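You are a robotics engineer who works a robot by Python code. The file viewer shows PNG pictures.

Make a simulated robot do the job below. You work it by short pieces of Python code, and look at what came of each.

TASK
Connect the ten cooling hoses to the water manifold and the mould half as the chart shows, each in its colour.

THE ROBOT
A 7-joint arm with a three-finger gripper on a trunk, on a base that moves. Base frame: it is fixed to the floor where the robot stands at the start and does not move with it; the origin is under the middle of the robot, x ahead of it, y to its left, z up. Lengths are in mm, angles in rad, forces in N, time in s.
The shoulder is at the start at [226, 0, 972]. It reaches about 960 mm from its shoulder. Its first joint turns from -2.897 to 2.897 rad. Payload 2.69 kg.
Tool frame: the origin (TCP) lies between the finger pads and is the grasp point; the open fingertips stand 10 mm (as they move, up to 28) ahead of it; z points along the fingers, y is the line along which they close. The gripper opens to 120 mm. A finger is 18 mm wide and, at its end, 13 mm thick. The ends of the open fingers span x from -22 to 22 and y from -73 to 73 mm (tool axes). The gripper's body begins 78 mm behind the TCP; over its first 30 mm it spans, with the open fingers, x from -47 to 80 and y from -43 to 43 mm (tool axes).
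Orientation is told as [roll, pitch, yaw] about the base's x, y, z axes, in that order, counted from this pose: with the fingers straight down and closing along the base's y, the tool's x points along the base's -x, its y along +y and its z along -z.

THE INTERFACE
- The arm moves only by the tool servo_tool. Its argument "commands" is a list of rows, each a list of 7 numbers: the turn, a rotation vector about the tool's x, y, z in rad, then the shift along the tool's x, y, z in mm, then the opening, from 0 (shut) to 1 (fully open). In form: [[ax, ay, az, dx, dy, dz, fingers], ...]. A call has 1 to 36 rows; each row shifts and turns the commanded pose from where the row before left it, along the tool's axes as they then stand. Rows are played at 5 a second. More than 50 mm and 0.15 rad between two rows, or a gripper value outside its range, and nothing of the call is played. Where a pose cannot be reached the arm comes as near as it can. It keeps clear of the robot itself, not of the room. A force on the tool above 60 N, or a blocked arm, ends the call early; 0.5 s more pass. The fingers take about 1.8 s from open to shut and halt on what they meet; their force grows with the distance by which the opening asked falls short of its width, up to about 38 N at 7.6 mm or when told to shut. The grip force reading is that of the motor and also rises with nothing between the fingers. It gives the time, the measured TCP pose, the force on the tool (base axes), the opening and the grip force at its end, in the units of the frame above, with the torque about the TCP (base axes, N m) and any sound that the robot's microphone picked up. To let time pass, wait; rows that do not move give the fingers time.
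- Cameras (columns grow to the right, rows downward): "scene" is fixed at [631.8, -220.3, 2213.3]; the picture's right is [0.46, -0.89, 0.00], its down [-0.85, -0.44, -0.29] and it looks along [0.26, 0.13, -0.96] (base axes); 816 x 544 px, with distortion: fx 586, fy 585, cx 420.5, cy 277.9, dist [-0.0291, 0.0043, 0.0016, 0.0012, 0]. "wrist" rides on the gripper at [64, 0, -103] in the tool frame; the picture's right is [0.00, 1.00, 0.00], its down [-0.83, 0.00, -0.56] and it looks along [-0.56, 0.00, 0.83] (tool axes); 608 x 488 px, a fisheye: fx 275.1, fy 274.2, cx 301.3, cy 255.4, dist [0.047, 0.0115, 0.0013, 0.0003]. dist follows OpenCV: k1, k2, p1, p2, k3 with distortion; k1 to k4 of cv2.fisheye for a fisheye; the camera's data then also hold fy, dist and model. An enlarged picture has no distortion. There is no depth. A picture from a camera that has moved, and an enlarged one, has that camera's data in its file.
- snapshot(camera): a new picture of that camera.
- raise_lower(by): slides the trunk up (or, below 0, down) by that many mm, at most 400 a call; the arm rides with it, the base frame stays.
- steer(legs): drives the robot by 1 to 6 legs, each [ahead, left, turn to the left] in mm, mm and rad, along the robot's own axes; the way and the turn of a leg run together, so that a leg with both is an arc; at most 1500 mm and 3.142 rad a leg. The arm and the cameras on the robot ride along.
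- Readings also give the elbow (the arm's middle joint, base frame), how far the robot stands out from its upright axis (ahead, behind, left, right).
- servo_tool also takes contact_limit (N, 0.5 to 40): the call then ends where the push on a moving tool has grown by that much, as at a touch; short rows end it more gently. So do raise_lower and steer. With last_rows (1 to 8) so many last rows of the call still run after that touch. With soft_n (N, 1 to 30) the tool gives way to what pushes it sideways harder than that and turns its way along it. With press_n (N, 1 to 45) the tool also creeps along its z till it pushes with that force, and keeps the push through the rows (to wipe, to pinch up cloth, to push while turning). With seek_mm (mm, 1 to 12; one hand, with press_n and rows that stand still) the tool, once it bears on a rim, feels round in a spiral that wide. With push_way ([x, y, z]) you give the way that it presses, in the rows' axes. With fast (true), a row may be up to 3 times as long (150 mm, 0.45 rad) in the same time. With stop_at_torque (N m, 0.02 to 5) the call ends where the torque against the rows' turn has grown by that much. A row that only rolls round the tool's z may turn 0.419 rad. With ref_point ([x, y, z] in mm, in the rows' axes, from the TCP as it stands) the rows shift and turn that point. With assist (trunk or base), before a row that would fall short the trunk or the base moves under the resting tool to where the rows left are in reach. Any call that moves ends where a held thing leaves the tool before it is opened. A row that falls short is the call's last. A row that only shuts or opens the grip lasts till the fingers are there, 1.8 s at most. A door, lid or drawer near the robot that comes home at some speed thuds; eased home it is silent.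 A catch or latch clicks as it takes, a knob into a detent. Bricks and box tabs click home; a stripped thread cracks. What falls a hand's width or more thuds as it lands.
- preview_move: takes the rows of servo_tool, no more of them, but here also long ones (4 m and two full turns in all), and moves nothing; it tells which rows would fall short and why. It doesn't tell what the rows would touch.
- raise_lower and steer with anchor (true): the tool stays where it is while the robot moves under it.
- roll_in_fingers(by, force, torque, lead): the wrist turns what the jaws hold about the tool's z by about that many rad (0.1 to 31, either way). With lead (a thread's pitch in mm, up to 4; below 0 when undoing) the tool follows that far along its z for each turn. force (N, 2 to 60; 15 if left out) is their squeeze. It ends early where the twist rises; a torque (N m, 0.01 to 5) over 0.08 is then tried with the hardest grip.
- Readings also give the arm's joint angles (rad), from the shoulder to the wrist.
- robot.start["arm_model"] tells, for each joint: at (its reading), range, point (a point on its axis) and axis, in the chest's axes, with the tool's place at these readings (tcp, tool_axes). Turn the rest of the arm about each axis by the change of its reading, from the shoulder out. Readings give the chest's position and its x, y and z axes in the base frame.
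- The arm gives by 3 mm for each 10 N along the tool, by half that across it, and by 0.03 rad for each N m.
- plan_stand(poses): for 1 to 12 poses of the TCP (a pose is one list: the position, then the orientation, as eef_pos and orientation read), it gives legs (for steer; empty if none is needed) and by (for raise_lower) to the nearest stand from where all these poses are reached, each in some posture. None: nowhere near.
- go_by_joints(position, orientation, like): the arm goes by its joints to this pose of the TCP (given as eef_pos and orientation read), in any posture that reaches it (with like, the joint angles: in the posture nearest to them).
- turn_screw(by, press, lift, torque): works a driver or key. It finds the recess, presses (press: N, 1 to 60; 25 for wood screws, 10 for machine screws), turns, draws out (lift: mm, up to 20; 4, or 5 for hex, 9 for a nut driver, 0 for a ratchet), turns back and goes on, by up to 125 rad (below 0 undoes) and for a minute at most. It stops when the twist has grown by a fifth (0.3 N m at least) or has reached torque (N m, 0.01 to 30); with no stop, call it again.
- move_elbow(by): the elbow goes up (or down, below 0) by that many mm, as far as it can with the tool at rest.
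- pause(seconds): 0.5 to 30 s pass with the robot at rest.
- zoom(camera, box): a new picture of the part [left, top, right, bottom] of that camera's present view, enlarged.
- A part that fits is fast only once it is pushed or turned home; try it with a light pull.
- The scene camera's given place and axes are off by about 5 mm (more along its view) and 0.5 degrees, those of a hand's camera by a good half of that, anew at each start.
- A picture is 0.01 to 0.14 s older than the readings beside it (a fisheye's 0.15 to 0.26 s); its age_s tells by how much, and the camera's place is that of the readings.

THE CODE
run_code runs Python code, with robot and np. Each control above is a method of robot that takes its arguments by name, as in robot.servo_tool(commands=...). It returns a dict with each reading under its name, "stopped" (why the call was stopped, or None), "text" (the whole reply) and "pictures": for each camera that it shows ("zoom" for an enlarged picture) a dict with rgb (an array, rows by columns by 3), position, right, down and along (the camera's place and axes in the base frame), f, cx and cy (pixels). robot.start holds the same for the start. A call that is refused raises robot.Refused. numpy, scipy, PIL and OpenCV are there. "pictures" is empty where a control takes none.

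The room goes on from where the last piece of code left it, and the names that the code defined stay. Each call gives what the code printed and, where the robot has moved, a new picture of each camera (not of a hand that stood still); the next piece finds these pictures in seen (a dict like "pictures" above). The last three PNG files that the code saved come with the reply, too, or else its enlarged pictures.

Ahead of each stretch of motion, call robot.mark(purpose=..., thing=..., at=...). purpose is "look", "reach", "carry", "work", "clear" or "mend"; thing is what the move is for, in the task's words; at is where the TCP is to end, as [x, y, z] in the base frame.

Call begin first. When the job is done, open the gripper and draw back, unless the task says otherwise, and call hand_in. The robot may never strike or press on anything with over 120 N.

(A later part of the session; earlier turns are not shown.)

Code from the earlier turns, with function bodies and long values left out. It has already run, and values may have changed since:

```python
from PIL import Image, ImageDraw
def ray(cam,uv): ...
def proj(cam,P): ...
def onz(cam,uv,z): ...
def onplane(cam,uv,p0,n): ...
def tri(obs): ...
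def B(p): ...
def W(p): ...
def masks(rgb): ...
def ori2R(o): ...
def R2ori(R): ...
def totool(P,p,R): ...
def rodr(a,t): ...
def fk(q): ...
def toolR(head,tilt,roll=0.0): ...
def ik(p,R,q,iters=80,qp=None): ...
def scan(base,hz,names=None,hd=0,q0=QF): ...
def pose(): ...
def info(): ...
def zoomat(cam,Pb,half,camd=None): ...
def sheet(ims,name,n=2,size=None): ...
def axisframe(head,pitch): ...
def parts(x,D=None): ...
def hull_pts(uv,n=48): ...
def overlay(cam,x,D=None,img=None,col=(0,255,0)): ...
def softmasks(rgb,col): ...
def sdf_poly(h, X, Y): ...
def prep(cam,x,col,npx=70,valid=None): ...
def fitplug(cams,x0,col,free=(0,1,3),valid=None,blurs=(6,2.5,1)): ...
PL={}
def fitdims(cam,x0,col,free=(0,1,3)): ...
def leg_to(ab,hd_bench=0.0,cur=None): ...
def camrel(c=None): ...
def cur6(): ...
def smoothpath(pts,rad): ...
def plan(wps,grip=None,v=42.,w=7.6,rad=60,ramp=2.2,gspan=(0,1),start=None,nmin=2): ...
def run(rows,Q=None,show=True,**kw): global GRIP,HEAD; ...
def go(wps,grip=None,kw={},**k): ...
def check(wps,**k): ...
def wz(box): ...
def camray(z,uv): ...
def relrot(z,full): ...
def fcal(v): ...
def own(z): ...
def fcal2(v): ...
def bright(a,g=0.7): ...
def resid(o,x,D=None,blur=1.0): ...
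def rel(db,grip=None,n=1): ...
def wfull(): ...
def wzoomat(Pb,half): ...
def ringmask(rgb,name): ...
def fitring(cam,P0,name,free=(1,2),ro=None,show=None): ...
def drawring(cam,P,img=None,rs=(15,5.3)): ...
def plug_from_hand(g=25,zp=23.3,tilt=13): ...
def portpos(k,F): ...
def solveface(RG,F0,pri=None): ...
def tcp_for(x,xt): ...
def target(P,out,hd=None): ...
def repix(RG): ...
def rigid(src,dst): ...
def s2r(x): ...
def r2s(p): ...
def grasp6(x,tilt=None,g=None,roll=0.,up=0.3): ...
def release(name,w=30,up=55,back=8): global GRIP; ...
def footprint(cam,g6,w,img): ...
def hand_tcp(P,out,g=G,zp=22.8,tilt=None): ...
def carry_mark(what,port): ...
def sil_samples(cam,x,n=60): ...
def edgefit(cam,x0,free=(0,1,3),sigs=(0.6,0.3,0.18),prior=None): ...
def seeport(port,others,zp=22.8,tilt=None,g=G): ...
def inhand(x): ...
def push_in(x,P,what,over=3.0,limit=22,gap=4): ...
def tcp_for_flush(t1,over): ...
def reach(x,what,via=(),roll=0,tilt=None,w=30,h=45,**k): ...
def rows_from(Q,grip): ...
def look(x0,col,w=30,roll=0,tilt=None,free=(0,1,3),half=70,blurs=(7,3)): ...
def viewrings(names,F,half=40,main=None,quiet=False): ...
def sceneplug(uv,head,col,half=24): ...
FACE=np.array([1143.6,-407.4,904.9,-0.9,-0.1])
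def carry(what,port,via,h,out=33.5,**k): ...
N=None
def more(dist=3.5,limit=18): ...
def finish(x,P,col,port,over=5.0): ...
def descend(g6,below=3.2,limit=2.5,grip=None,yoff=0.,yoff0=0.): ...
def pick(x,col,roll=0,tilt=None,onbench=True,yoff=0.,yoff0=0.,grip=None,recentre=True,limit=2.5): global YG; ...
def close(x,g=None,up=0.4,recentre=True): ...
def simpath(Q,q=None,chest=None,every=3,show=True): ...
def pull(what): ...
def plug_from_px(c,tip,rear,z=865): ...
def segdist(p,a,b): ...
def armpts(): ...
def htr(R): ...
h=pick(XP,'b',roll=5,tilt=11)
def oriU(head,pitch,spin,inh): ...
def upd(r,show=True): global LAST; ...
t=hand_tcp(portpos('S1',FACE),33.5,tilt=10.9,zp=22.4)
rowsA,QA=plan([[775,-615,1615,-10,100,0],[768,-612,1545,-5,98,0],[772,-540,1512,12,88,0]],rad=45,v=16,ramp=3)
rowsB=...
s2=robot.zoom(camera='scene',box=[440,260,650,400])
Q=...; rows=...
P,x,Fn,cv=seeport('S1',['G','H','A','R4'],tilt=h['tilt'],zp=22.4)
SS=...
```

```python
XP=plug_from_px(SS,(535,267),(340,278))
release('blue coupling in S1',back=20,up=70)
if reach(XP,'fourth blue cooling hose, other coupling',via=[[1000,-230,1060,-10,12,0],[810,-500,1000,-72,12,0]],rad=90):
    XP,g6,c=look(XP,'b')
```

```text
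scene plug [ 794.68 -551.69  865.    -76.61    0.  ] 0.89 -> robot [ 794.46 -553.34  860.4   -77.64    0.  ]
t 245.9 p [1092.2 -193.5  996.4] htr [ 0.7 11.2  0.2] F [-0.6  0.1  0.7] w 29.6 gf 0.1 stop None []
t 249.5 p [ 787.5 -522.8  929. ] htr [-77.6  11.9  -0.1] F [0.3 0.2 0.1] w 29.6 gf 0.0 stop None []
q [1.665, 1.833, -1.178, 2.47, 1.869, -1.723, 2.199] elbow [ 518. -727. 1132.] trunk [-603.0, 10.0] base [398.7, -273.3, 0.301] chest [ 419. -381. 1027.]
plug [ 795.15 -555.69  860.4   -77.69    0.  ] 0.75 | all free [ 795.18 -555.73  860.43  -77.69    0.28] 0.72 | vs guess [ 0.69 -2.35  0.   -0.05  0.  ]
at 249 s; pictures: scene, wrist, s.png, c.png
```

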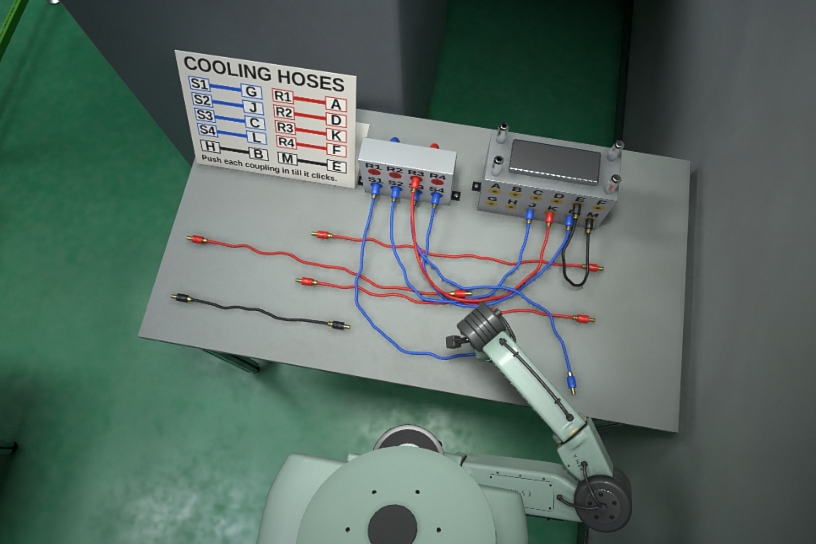

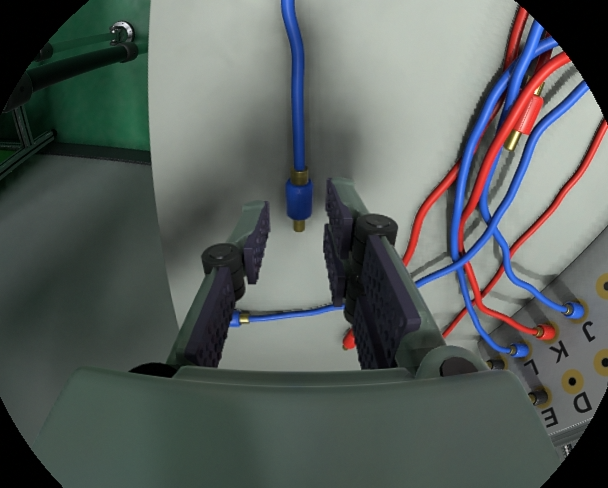

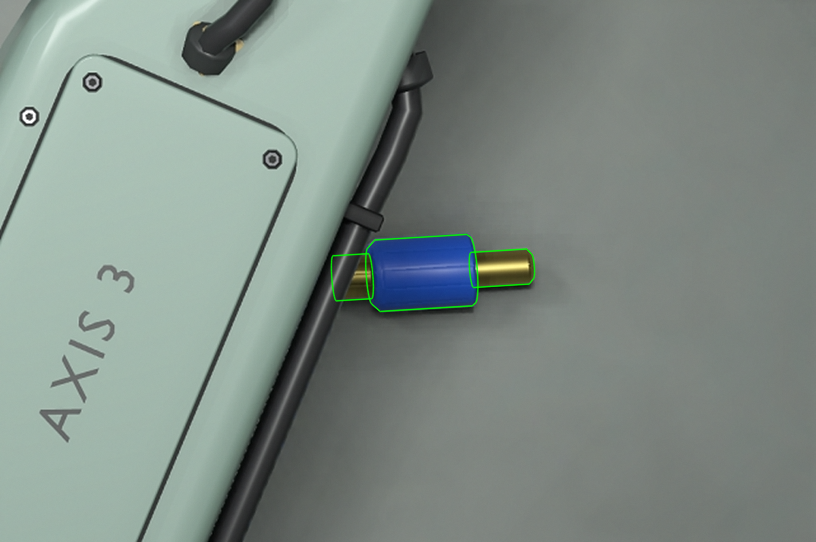

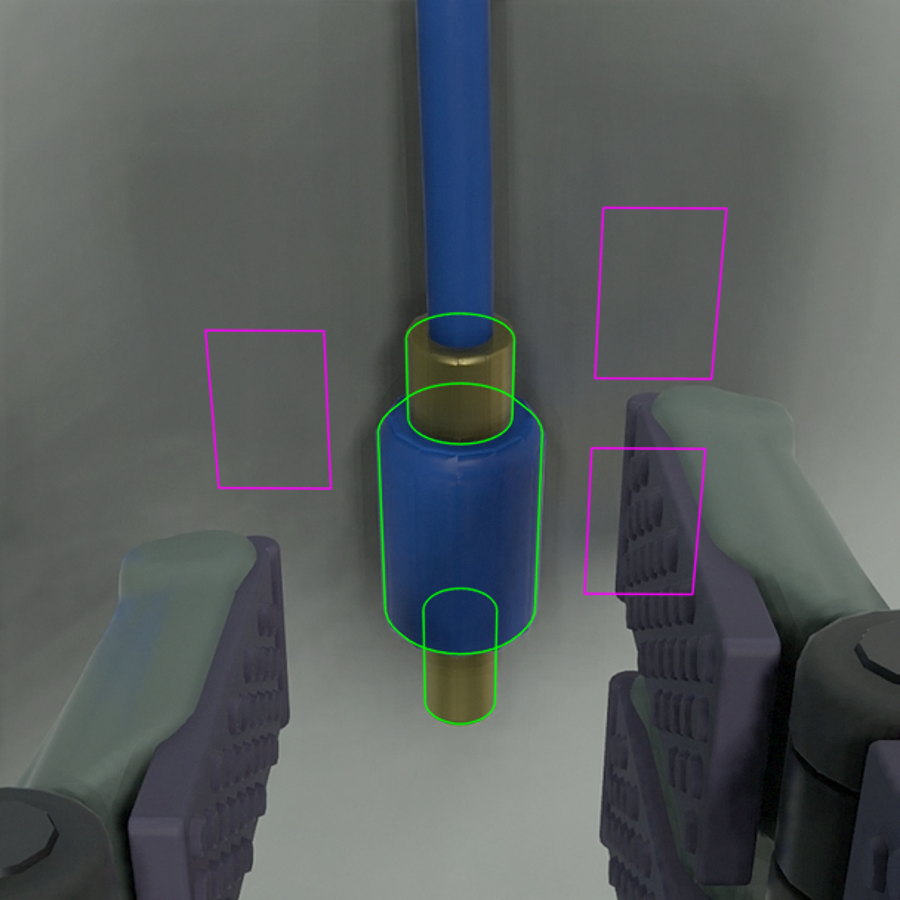

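```python
rows,Q=check([g6-[0,0,3,0,0,0]])
h=pick(XP,'b')
if h and carry('fourth blue cooling hose','G',[[805,-530,1000,-70,N,N],[940,-505,1050,-30,N,N],[1035,N,980,-3,N,N]],h,rad=80):
    P,x,Fn,cv=seeport('G',['R4','R2','R1','C','D','F'],tilt=h['tilt'],zp=h['zp'])
```

```text
4 rows; every row is in reach
descend: dz -0.5 touch [ 0.3 -0.7 -0.2]
at grasp [ 795.5  -554.55  859.92  -77.86    0.  ] 0.83 {'g': 24.0, 'y': -0.9, 'zp': 22.8, 'tilt': 11.9, 'yaw': -0.3, 'yfront': -1.0} free z 860.5
t 253.5 p [ 788.1 -525.5  881.3] htr [-77.6  11.9   0. ] F [ 0.1 -0.3 -0.6] w 19.0 gf 34.4 stop None []
t 257.0 p [1079.6 -476.6  927.5] htr [-1.2 12.  -0.1] F [-0.7 -0.1 -0.4] w 19.0 gf 37.9 stop None []
 G(r15.16 n88) R4(r14.90 n80) R2(r14.04 n71) R1(r15.00 n0) C(r15.18 n43) D(r15.36 n82) F(r16.16 n41)
face [1143.02 -408.48  904.73   -1.04   -0.14] res 0.21
plug [1109.58 -477.83  905.23   -2.19    0.07] 0.63 {'g': 25.3, 'y': -0.1, 'zp': 22.8, 'tilt': 11.9, 'yaw': -1.0, 'yfront': -0.5}
free [1109.87 -477.82  905.02   -2.19    0.5 ] 0.63 {'g': 25.5, 'y': -0.1, 'zp': 23.2, 'tilt': 11.5, 'yaw': -1.0, 'yfront': -0.5}
port [1141.77 -477.63  904.99] port-plug [32.18  0.2  -0.23]
at 257 s; pictures: scene, wrist, g.png, c.png
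```

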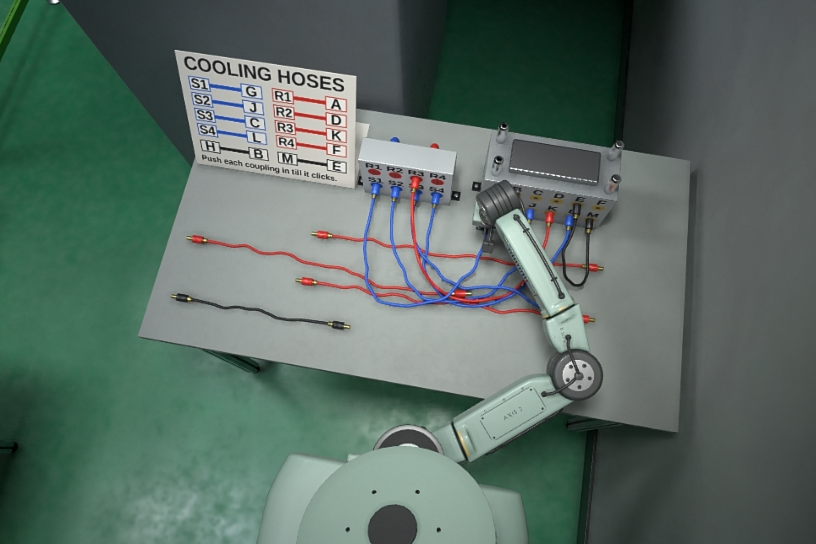

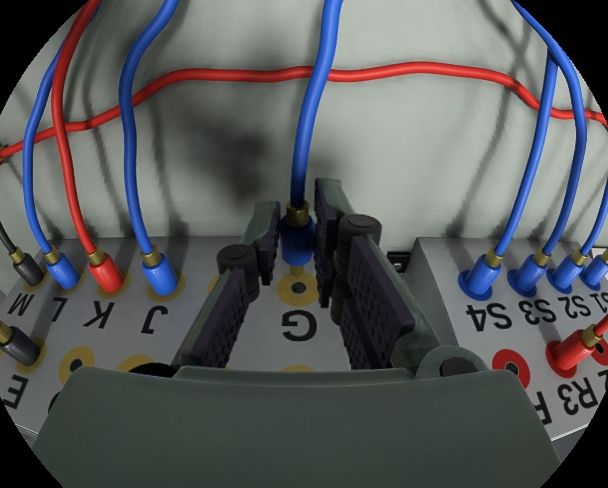

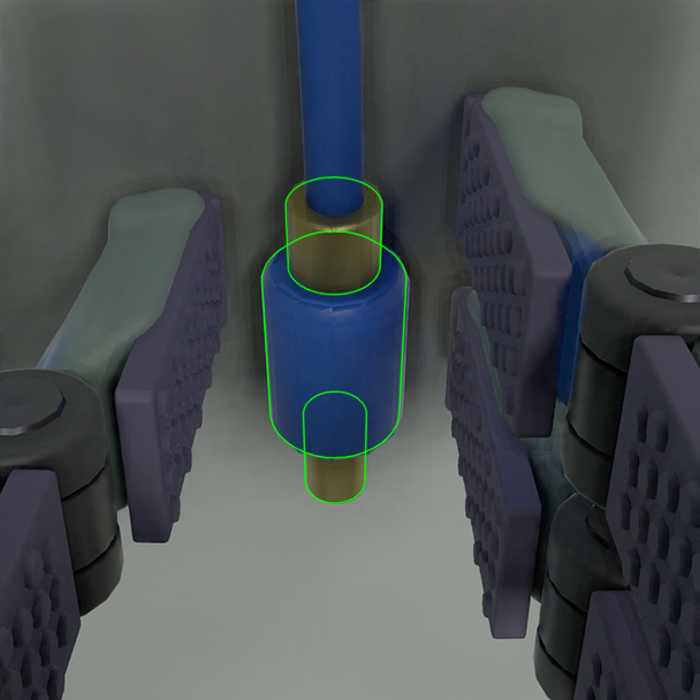

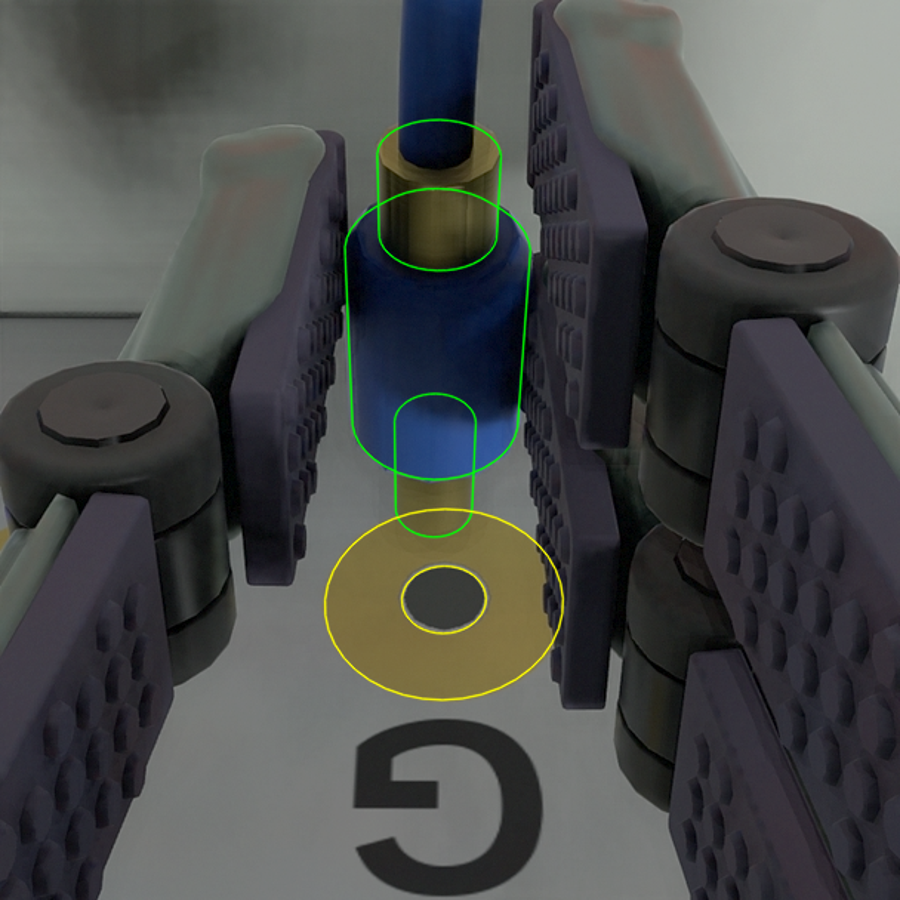

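```python
if finish(x,P,'b','G'):
    XP=s2r(PL['k1L']+[0,-1,0,0,0])
    release('blue coupling in G',back=15,up=70)
    if reach(XP,'second black cooling hose, left coupling',via=[[1000,-380,1070,15,12,0],[820,150,1010,85,12,0]],rad=110,v=45):
        XP,g6,c=look(XP,'k')
```

```text
t 259.7 p [1112.1 -476.6  927.3] htr [ 0.1 11.2 -0.2] F [-14.7  -0.6   0.6] w 19.0 gf 37.7 stop None ['heard: snap']
short of flush by [-0.3 -0.5  0. ] torque [-0.    0.25 -0.02]
pull 9.4 mm: force 9.3 N, moved -1.1 mm HOLDS None []
t 262.8 p [1092.  -475.4  997. ] htr [ 0.3 11.9 -0.2] F [-0.1 -0.2  0.1] w 29.5 gf 0.1 stop None []
t 267.3 p [804.9 203.8 929.4] htr [88.6 11.9  0.2] F [ 0.3 -0.3  0.3] w 29.5 gf 0.1 stop None []
q [-0.433, 1.763, -1.466, 1.279, 1.689, -1.52, 0.182] elbow [ 827. -201. 1099.] trunk [-603.0, 10.0] base [398.7, -273.3, 0.301] chest [ 420. -380. 1027.]
plug [801.63 235.8  860.4   88.74   0.  ] 0.84 | all free [801.61 236.59 859.44  88.75   0.78] 0.83 | vs guess [-3.5   1.9   0.    0.08  0.  ]
at 267 s; pictures: scene, wrist, in.png, c.png
```

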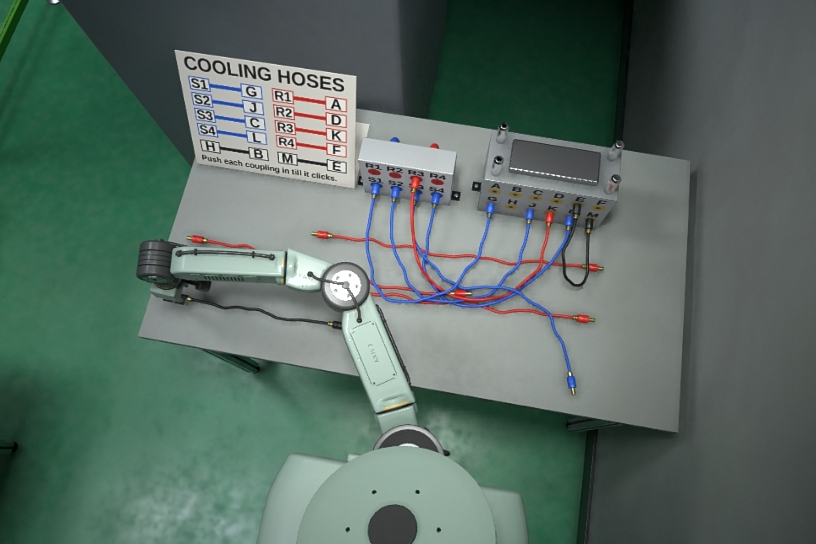

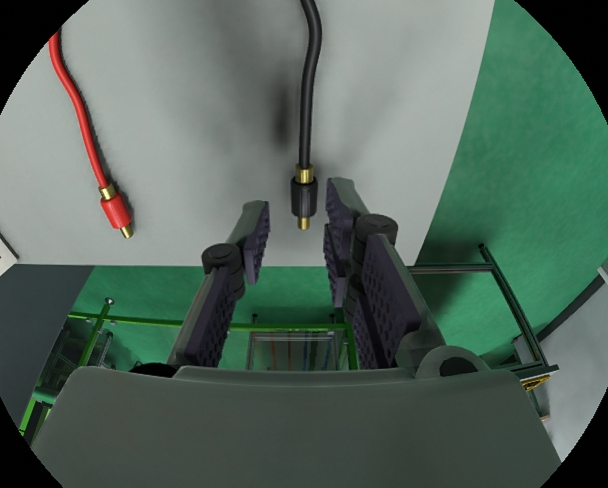

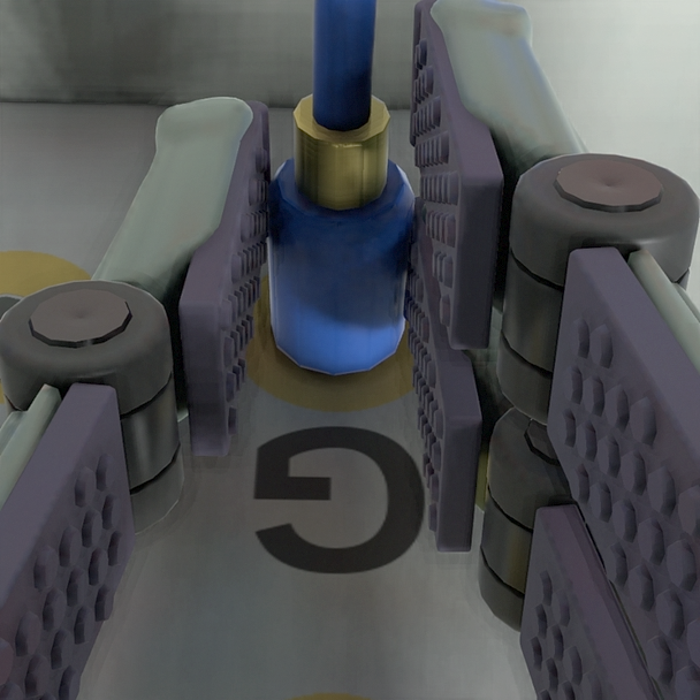

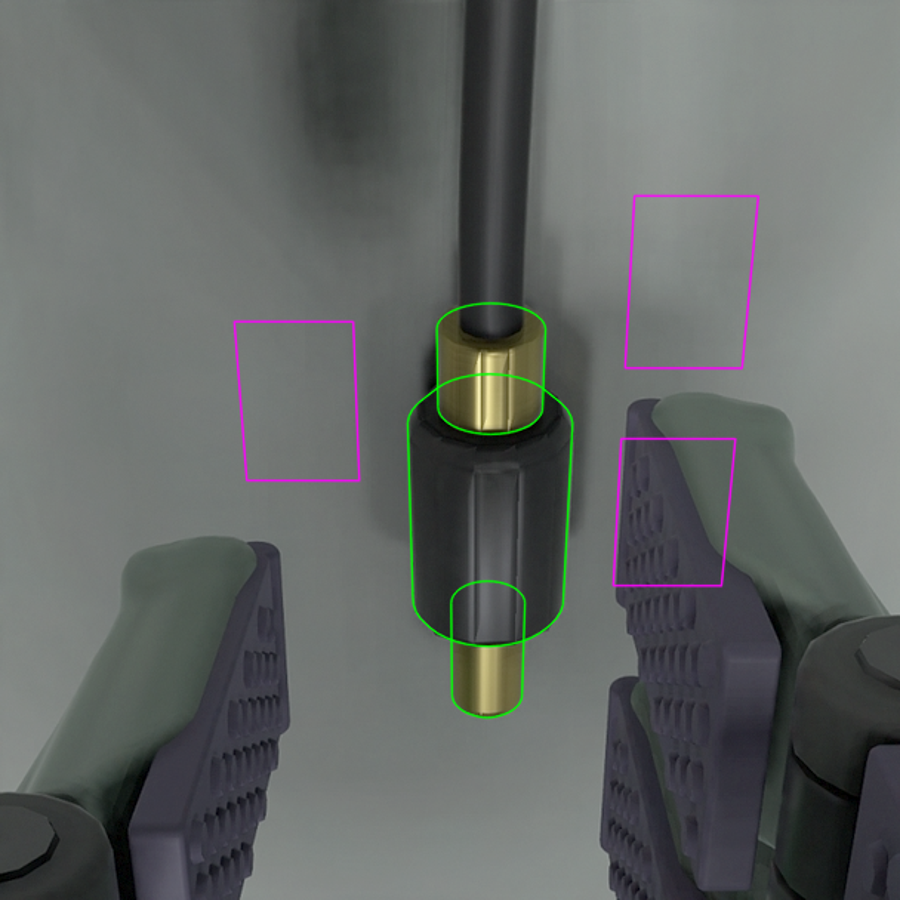

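```python
h=pick(XP,'k')
t=hand_tcp(portpos('H',FACE),33.5,tilt=h['tilt'],zp=h['zp'])
wps=[[802,170,1030,85,24,0],[798,30,1185,70,42,0],[785,-170,1255,48,50,0],[762,-420,1235,20,45,0],[790,-545,1185,5,36,0],[960,-530,1075,0,18,0],[1045,t[1],975,-1,12,0],t]
rows,Q=check(wps,rad=70,v=40); o=simpath(Q,every=3); print(robot.preview_move(commands=rows[:36])['text'],len(rows))
```

```text
descend: dz -0.6 touch [-0.1  0.4  0.3]
at grasp [801.41 235.23 859.82  88.65   0.  ] 0.85 {'g': 25.0, 'y': 0.7, 'zp': 22.8, 'tilt': 12.0, 'yaw': 0.0, 'yfront': 0.7} free z 859.9
t 271.4 p [801.3 205.5 882.1] htr [88.6 12.   0.2] F [ 0.6 -0.1 -1.3] w 18.9 gf 34.7 stop None []
36 rows; every row is in reach
0 [801. 203. 891.  88.  13.   0.] err 0 [-0.41  1.69 -1.47  1.34  1.61 -1.48  0.22] m 0.48 elb [ 834. -205. 1072.] wr [ 801.  152. 1120.]
3 [802. 177. 993.  86.  21.   0.] err 0 [-0.29  1.75 -1.28  1.49  1.62 -1.52  0.32] m 0.41 elb [ 848. -248. 1102.] wr [ 796.   93. 1212.]
6 [ 800.  115. 1091.   79.   31.    0.] err 0 [-0.1   1.8  -1.07  1.71  1.62 -1.55  0.5 ] m 0.36 elb [ 862. -314. 1126.] wr [ 777.   -5. 1293.]
9 [ 798.   31. 1174.   70.   41.    0.] err 0 [ 0.11  1.85 -0.84  1.9   1.64 -1.59  0.69] m 0.31 elb [ 860. -390. 1150.] wr [ 745. -113. 1352.]
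12 [ 791.  -75. 1222.   58.   46.    0.] err 0 [ 0.4   1.92 -0.63  2.06  1.75 -1.63  0.86] m 0.24 elb [ 831. -487. 1178.] wr [ 702. -220. 1385.]
15 [ 783. -189. 1250.   46.   49.    0.] err 0 [ 0.78  1.96 -0.41  2.14  1.93 -1.64  0.92] m 0.20 elb [ 757. -595. 1195.] wr [ 659. -317. 1404.]
18 [ 772. -306. 1244.   33.   47.    0.] err 0 [ 1.24  1.92 -0.28  2.19  2.13 -1.64  0.83] m 0.24 elb [ 635. -685. 1182.] wr [ 627. -400. 1404.]
21 [ 767. -422. 1229.   20.   44.    0.] err 0 [ 1.64  1.83 -0.29  2.18  2.23 -1.65  0.64] m 0.33 elb [ 505. -719. 1152.] wr [ 613. -477. 1398.]
24 [ 797. -525. 1185.    7.   36.    0.] err 0 [ 1.85  1.81 -0.52  2.14  2.15 -1.65  0.5 ] m 0.35 elb [ 443. -714. 1142.] wr [ 659. -541. 1375.]
27 [ 891. -536. 1120.    2.   25.    0.] err 0 [ 1.63  1.88 -0.84  2.04  1.97 -1.65  0.58] m 0.29 elb [ 528. -717. 1157.] wr [ 790. -540. 1333.]
30 [ 983. -528. 1047.   -0.   17.    0.] err 0 [ 1.35  1.86 -1.13  1.85  1.82 -1.66  0.61] m 0.30 elb [ 626. -704. 1146.] wr [ 916. -528. 1273.]
33 [1057. -524.  956.   -1.   12.    0.] err 0 [ 1.15  1.78 -1.35  1.68  1.69 -1.58  0.58] m 0.38 elb [ 694. -686. 1110.] wr [1008. -523. 1187.]
35 [1078. -524.  927.   -1.   12.    0.] err 0 [ 1.11  1.75 -1.4   1.63  1.65 -1.55  0.56] m 0.42 elb [ 709. -680. 1096.] wr [1029. -523. 1158.]
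every row is in reach 36
at 271 s; pictures: scene, wrist, g.png
```

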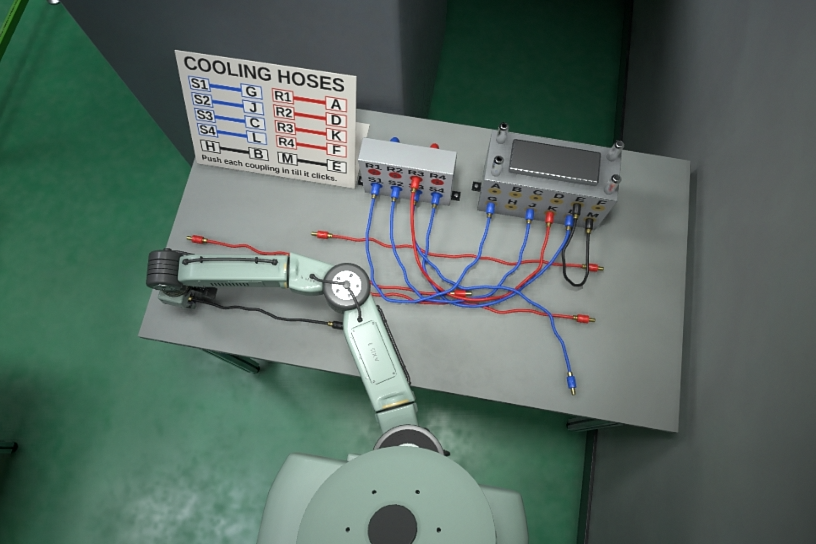

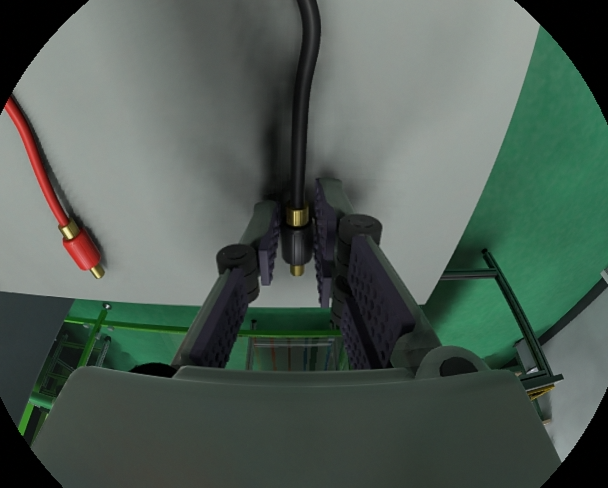

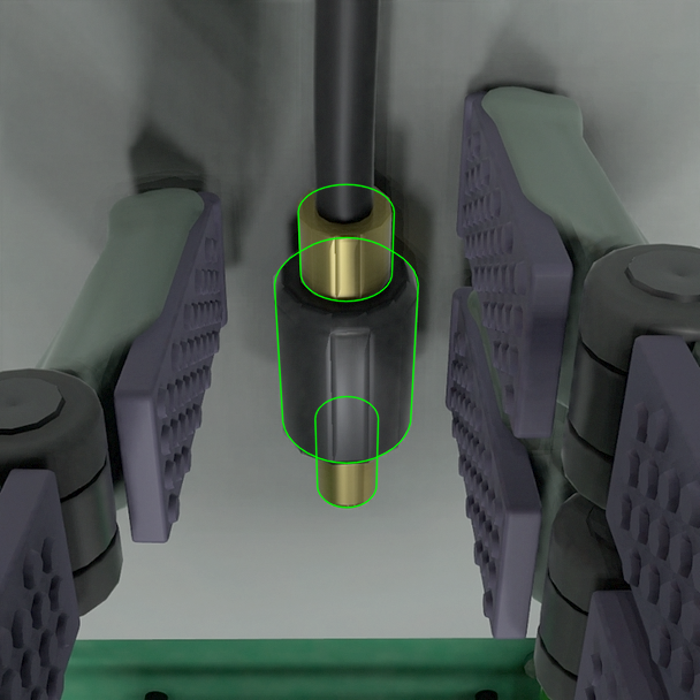

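```python
wps=[[803,170,1030,85,24,0],[808,30,1185,70,42,0],[815,-170,1245,48,50,0],[818,-430,1225,20,46,0],[835,-560,1175,5,38,0],[965,-535,1075,0,18,0],[1045,t[1],975,-1,12,0],t]
rows,Q=check(wps,rad=70,v=41)
carry_mark('second black cooling hose','H')
run(rows,Q); info()
P,x,Fn,cv=seeport('H',['A','D','R4','F'],tilt=h['tilt'],zp=h['zp'])
```

```text
34 rows; every row is in reach
t 278.8 p [1080.8 -523.7  928.2] htr [-0.8 12.6 -0.1] F [-0.1 -0.3 -0.4] w 18.9 gf 37.4 stop None []
q [1.1, 1.73, -1.393, 1.634, 1.627, -1.552, 0.565] elbow [ 711. -683. 1090.] trunk [-604.0, 9.0] base [398.7, -273.3, 0.301] chest [ 421. -380. 1030.]
 H(r15.06 n88) A(r15.00 n0) D(r15.30 n45) R4(r14.72 n120) F(r15.36 n78)
face [1143.63 -407.51  905.43   -0.95   -0.22] res 0.29
plug [1110.88 -524.39  906.22   -0.99    0.61] 0.67 {'g': 25.1, 'y': -0.2, 'zp': 22.8, 'tilt': 12.0, 'yaw': -0.2, 'yfront': -0.3}
free [1111.26 -524.41  906.     -1.03    1.3 ] 0.67 {'g': 25.4, 'y': -0.2, 'zp': 23.3, 'tilt': 11.3, 'yaw': -0.2, 'yfront': -0.3}
port [1141.69 -524.68  906.06] port-plug [30.8  -0.29 -0.15]
at 279 s; pictures: scene, wrist, c.png
```

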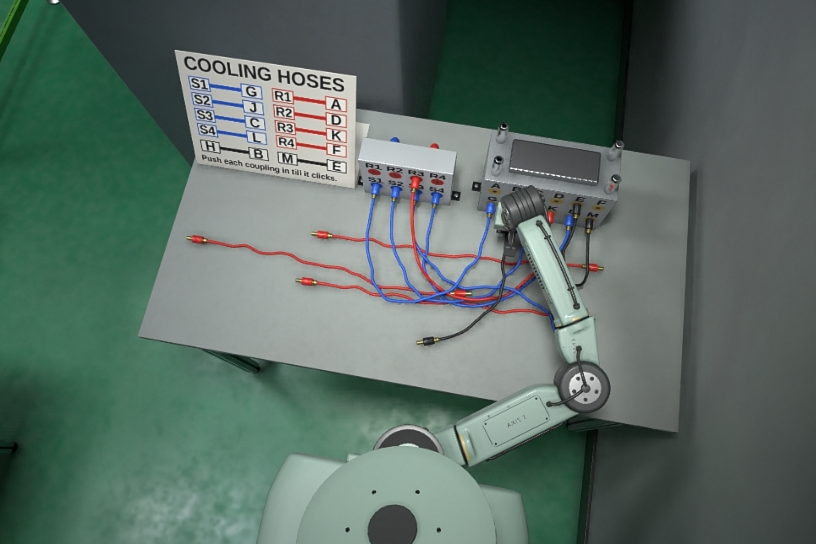

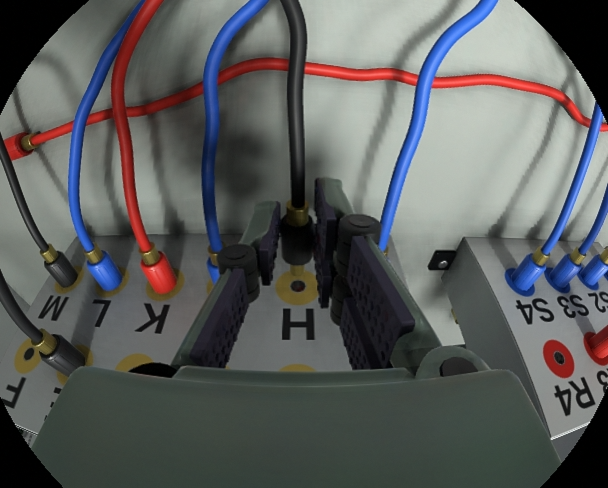

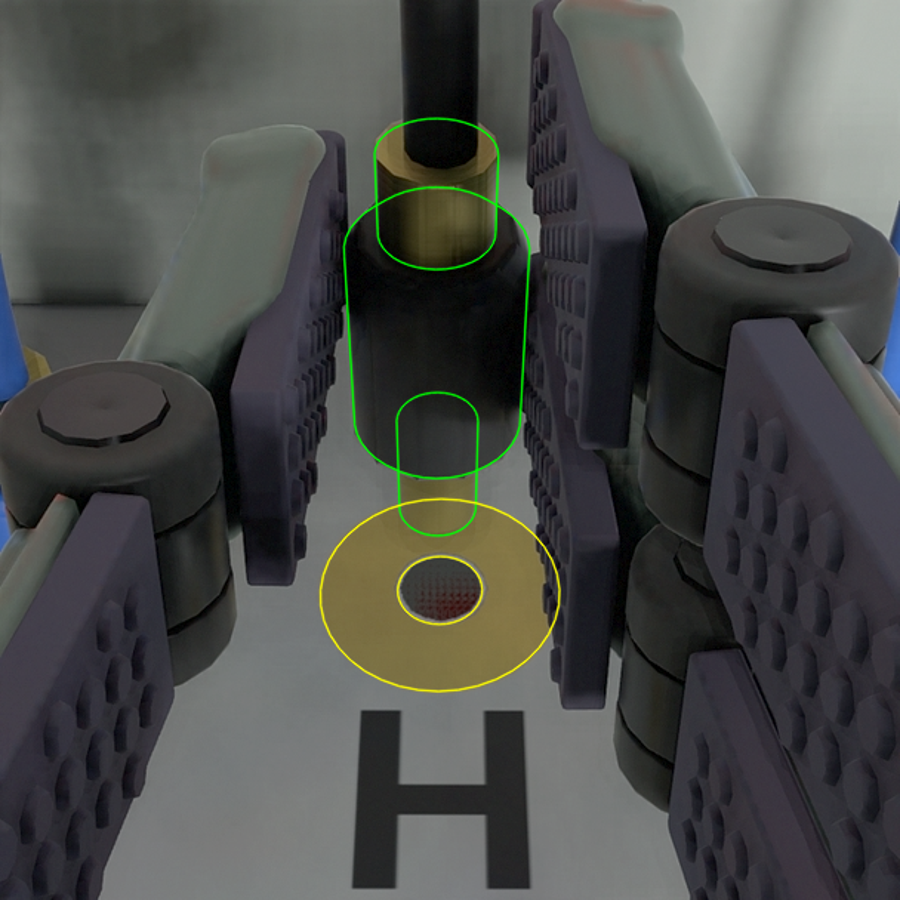

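```python
if finish(x,P,'k','H'):
    seen['scene']=robot.snapshot(camera='scene')['pictures']['scene']
    s=zoomat('scene',B(onz(seen['scene'],(433,339),865)),30,camd=seen['scene']); Image.fromarray(s['rgb']).save('s2.png'); SS=s
```

```text
t 281.7 p [1112.6 -522.8  928.3] htr [-0.7 11.2 -0.1] F [-12.8  -0.    1.1] w 18.9 gf 37.4 stop None ['heard: snap']
short of flush by [-0.8 -1.2  0.1] torque [0.01 0.17 0.06]
pull 8.6 mm: force 9.9 N, moved -0.6 mm HOLDS None []
at 283 s; pictures: scene, wrist, in.png, s2.png
```

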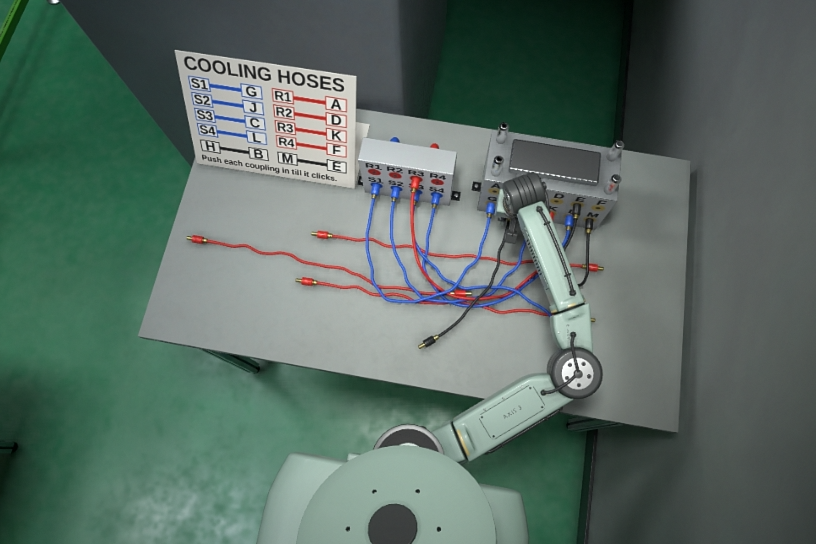

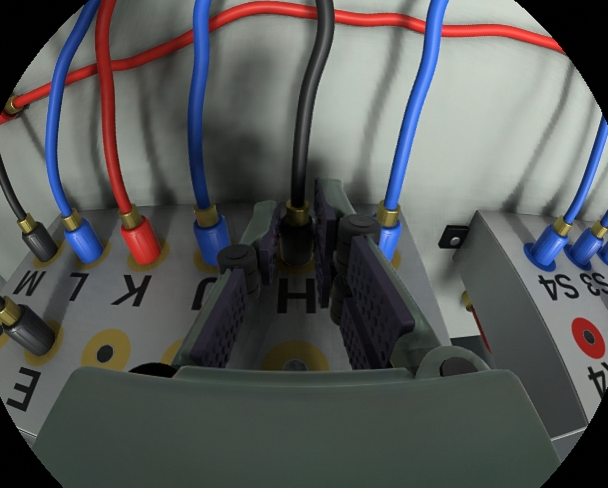

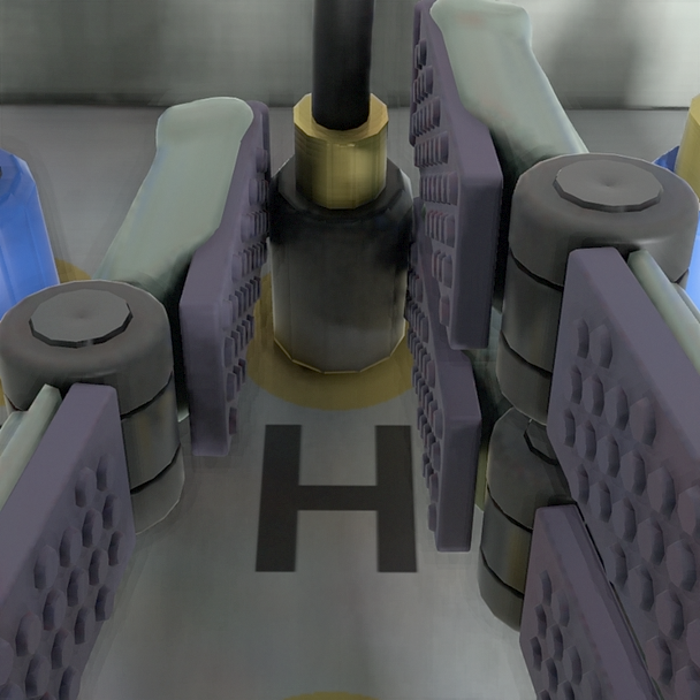

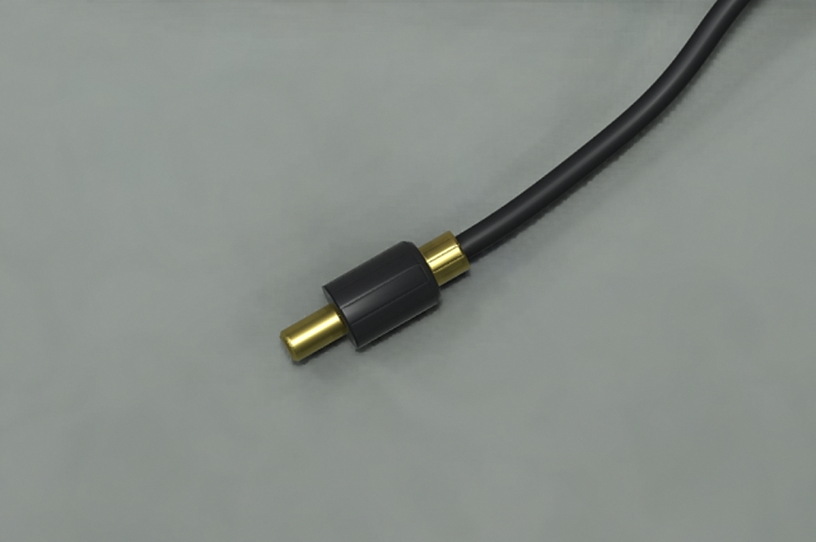

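```python
XP=plug_from_px(SS,(285,349),(463,249))
release('black coupling in H',back=15,up=70)
if reach(XP,'second black cooling hose, other coupling',via=[[1010,-490,1050,25,12,0],[830,-410,1010,112,12,0]],rad=80):
    XP,g6,c=look(XP,'k')
```

```text
scene plug [ 779.27 -367.66  865.    131.64    0.  ] 0.82 -> robot [ 782.35 -369.07  860.4   130.62    0.  ]
t 284.7 p [1093.7 -522.2  996.9] htr [-0.8 11.5  0.3] F [ 0.4  1.  -1.2] w 29.9 gf 0.0 stop None []
t 289.4 p [ 802.2 -394.7  927.3] htr [131.   11.8   0.1] F [ 0.2  0.3 -0.4] w 29.9 gf 0.1 stop None []
q [1.337, 1.67, -1.183, 2.349, 2.114, -1.698, -1.189] elbow [ 636. -720. 1076.] trunk [-605.0, 8.0] base [398.7, -273.3, 0.301] chest [ 421. -380. 1025.]
plug [ 786.34 -370.71  860.4   128.71    0.  ] 0.89 | all free [ 786.4  -370.82  860.77  128.76    0.63] 0.87 | vs guess [ 3.99 -1.64  0.   -1.91  0.  ]
at 289 s; pictures: scene, wrist, s.png, c.png
```

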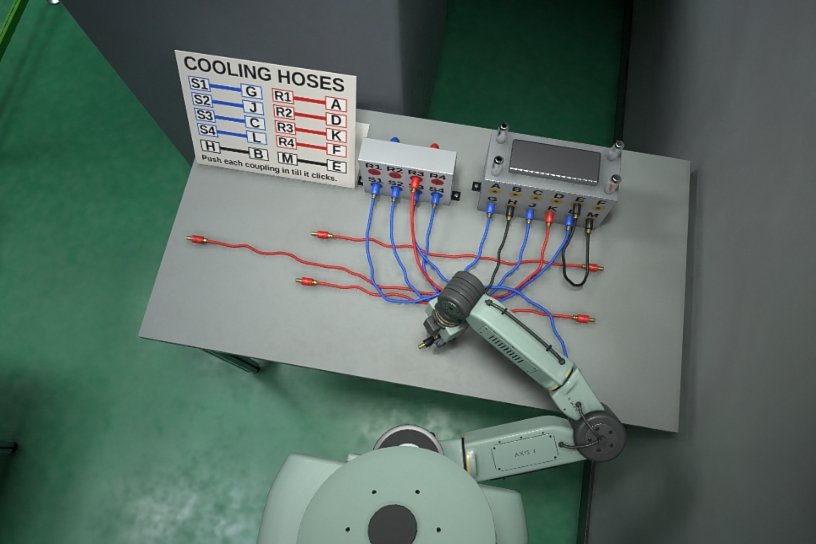

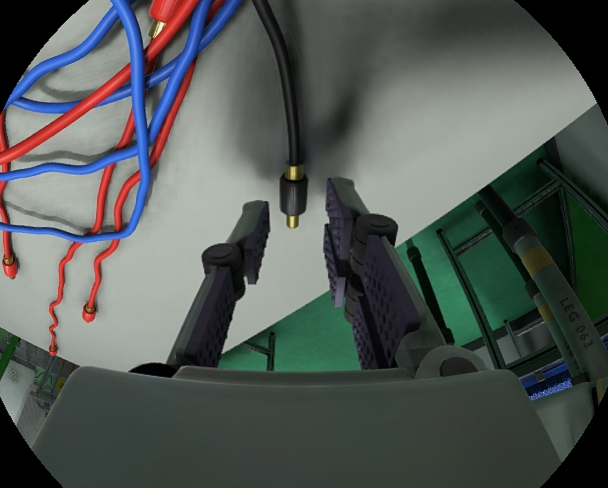

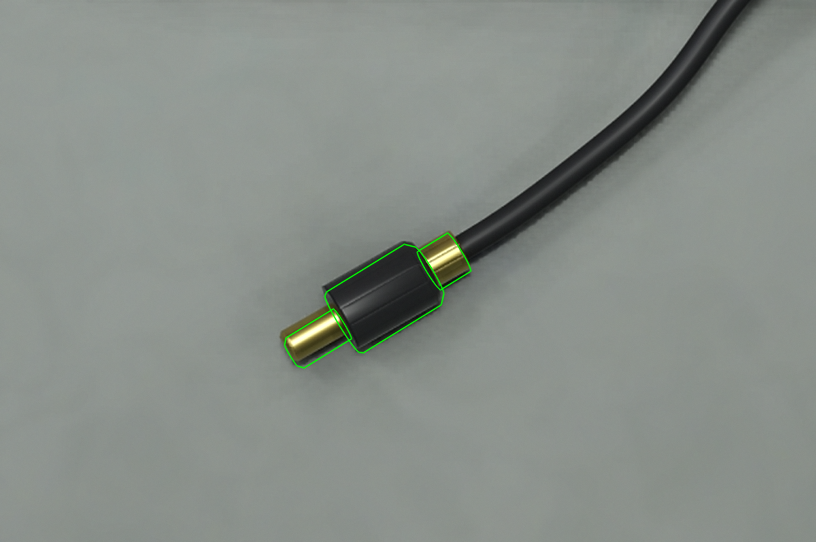

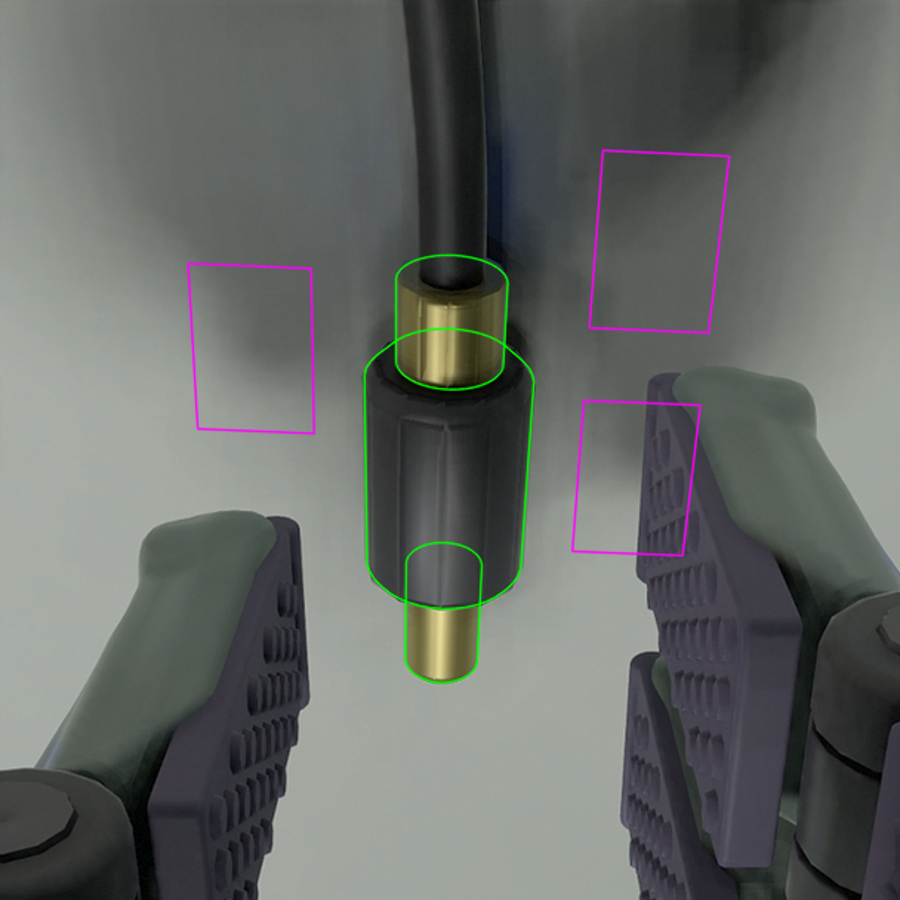

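```python
h=pick(XP,'k')
if h and carry('second black cooling hose','B',[[830,-410,975,116,N,N],[955,-440,1035,52,N,N],[1030,-515,1015,4,N,N]],h,rad=70):
    P,x,Fn,cv=seeport('B',['D','R4','F','R2','R1'],tilt=h['tilt'],zp=h['zp'])
```

```text
descend: dz -0.2 touch [ 0.4 -0.3  0.8]
at grasp [ 785.46 -369.81  860.22  128.59    0.  ] 0.88 {'g': 25.6, 'y': 0.4, 'zp': 22.8, 'tilt': 12.0, 'yaw': 0.1, 'yfront': 0.5} free z 860.4
t 293.4 p [ 804.7 -393.3  882.5] htr [128.5  12.   -0.1] F [-0.9  0.6 -0.9] w 18.6 gf 37.2 stop None []
t 297.8 p [1078.9 -524.3  997.4] htr [-1.2 12.1  0.1] F [0.5 0.8 0.5] w 19.2 gf 37.9 stop None []
 B(r14.64 n101) D(r14.90 n120) R4(r14.09 n120) F(r15.12 n115) R2(r16.33 n23) R1(r15.16 n9)
face [1148.81 -408.87  903.81   -1.54   -0.04] res 0.69
plug [1109.36 -524.78  975.18   -0.27    0.15] 0.68 {'g': 25.7, 'y': -0.3, 'zp': 22.8, 'tilt': 12.0, 'yaw': 0.9, 'yfront': 0.1}
free [1108.   -524.73  976.36   -0.26   -0.43] 0.69 {'g': 24.6, 'y': -0.3, 'zp': 21.3, 'tilt': 12.6, 'yaw': 0.9, 'yfront': 0.1}
port [1145.65 -526.    973.91] port-plug [36.29 -1.22 -1.26]
at 298 s; pictures: scene, wrist, g.png, c.png
```

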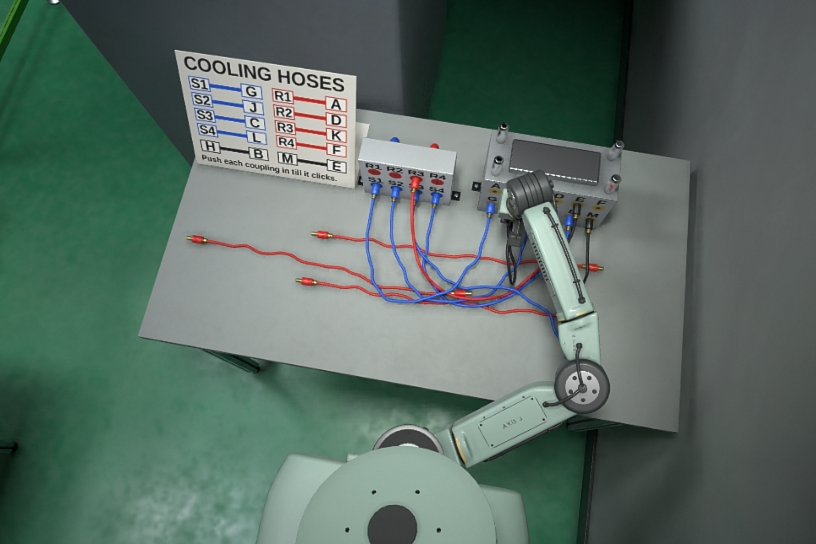

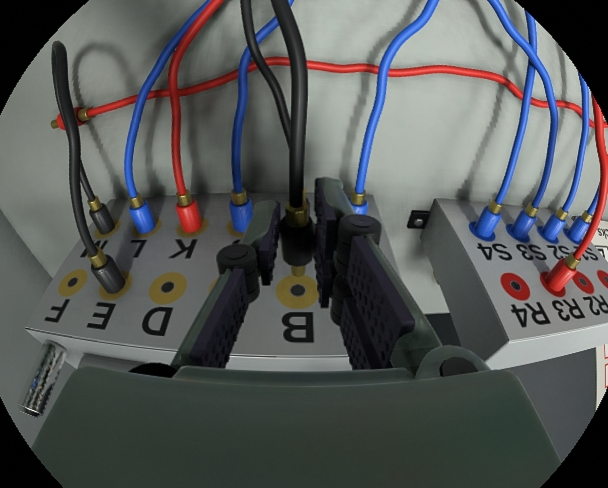

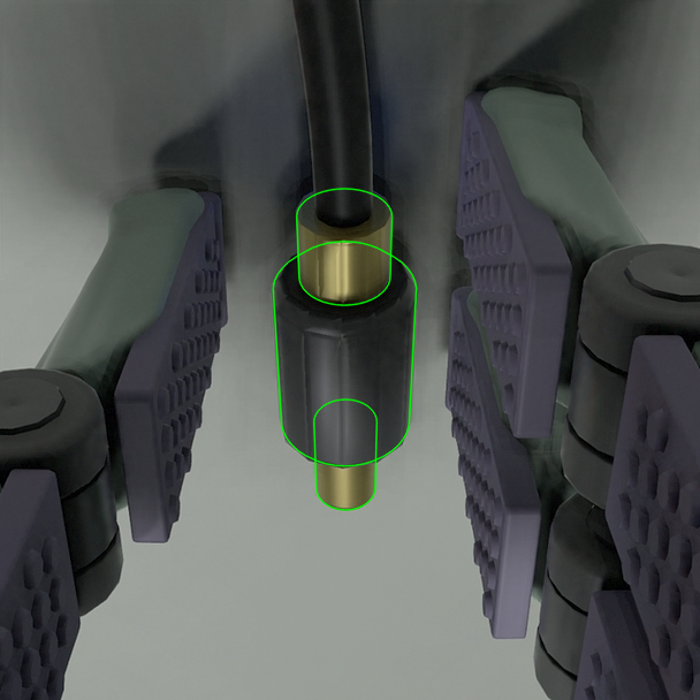

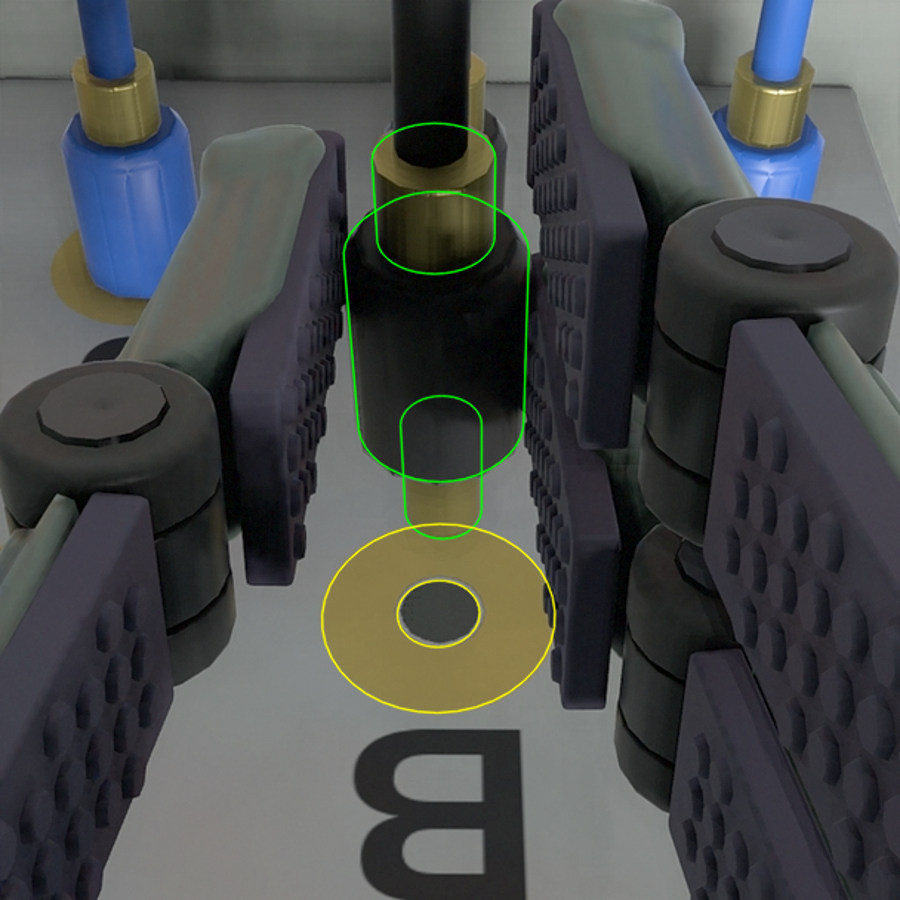

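```python
upd(robot.pause(seconds=0.5))
P,x,Fn,cv=seeport('B',['D','R4','F'],tilt=h['tilt'],zp=h['zp'])
```

```text
t 298.3 p [1078.4 -524.3  997.9] htr [-0.9 12.2  0.2] F [ 0.2  0.6 -0.8] w 19.2 gf 37.4 stop None ['mean force: [0.19, 0.3, 0.0]']
 B(r14.90 n94) D(r15.03 n120) R4(r14.59 n120) F(r15.12 n120)
face [1145.16 -407.8   904.62   -1.     -0.17] res 0.18
plug [1108.88 -524.5   975.71   -0.11    0.2 ] 0.65 {'g': 25.7, 'y': -0.2, 'zp': 22.8, 'tilt': 12.0, 'yaw': 0.8, 'yfront': 0.2}
free [1107.87 -524.52  976.64    0.09   -0.17] 0.67 {'g': 24.9, 'y': -0.3, 'zp': 21.7, 'tilt': 12.4, 'yaw': 1.0, 'yfront': 0.2}
port [1143.11 -524.99  974.99] port-plug [34.24 -0.49 -0.72]
at 298 s; pictures: scene, wrist, c.png
```

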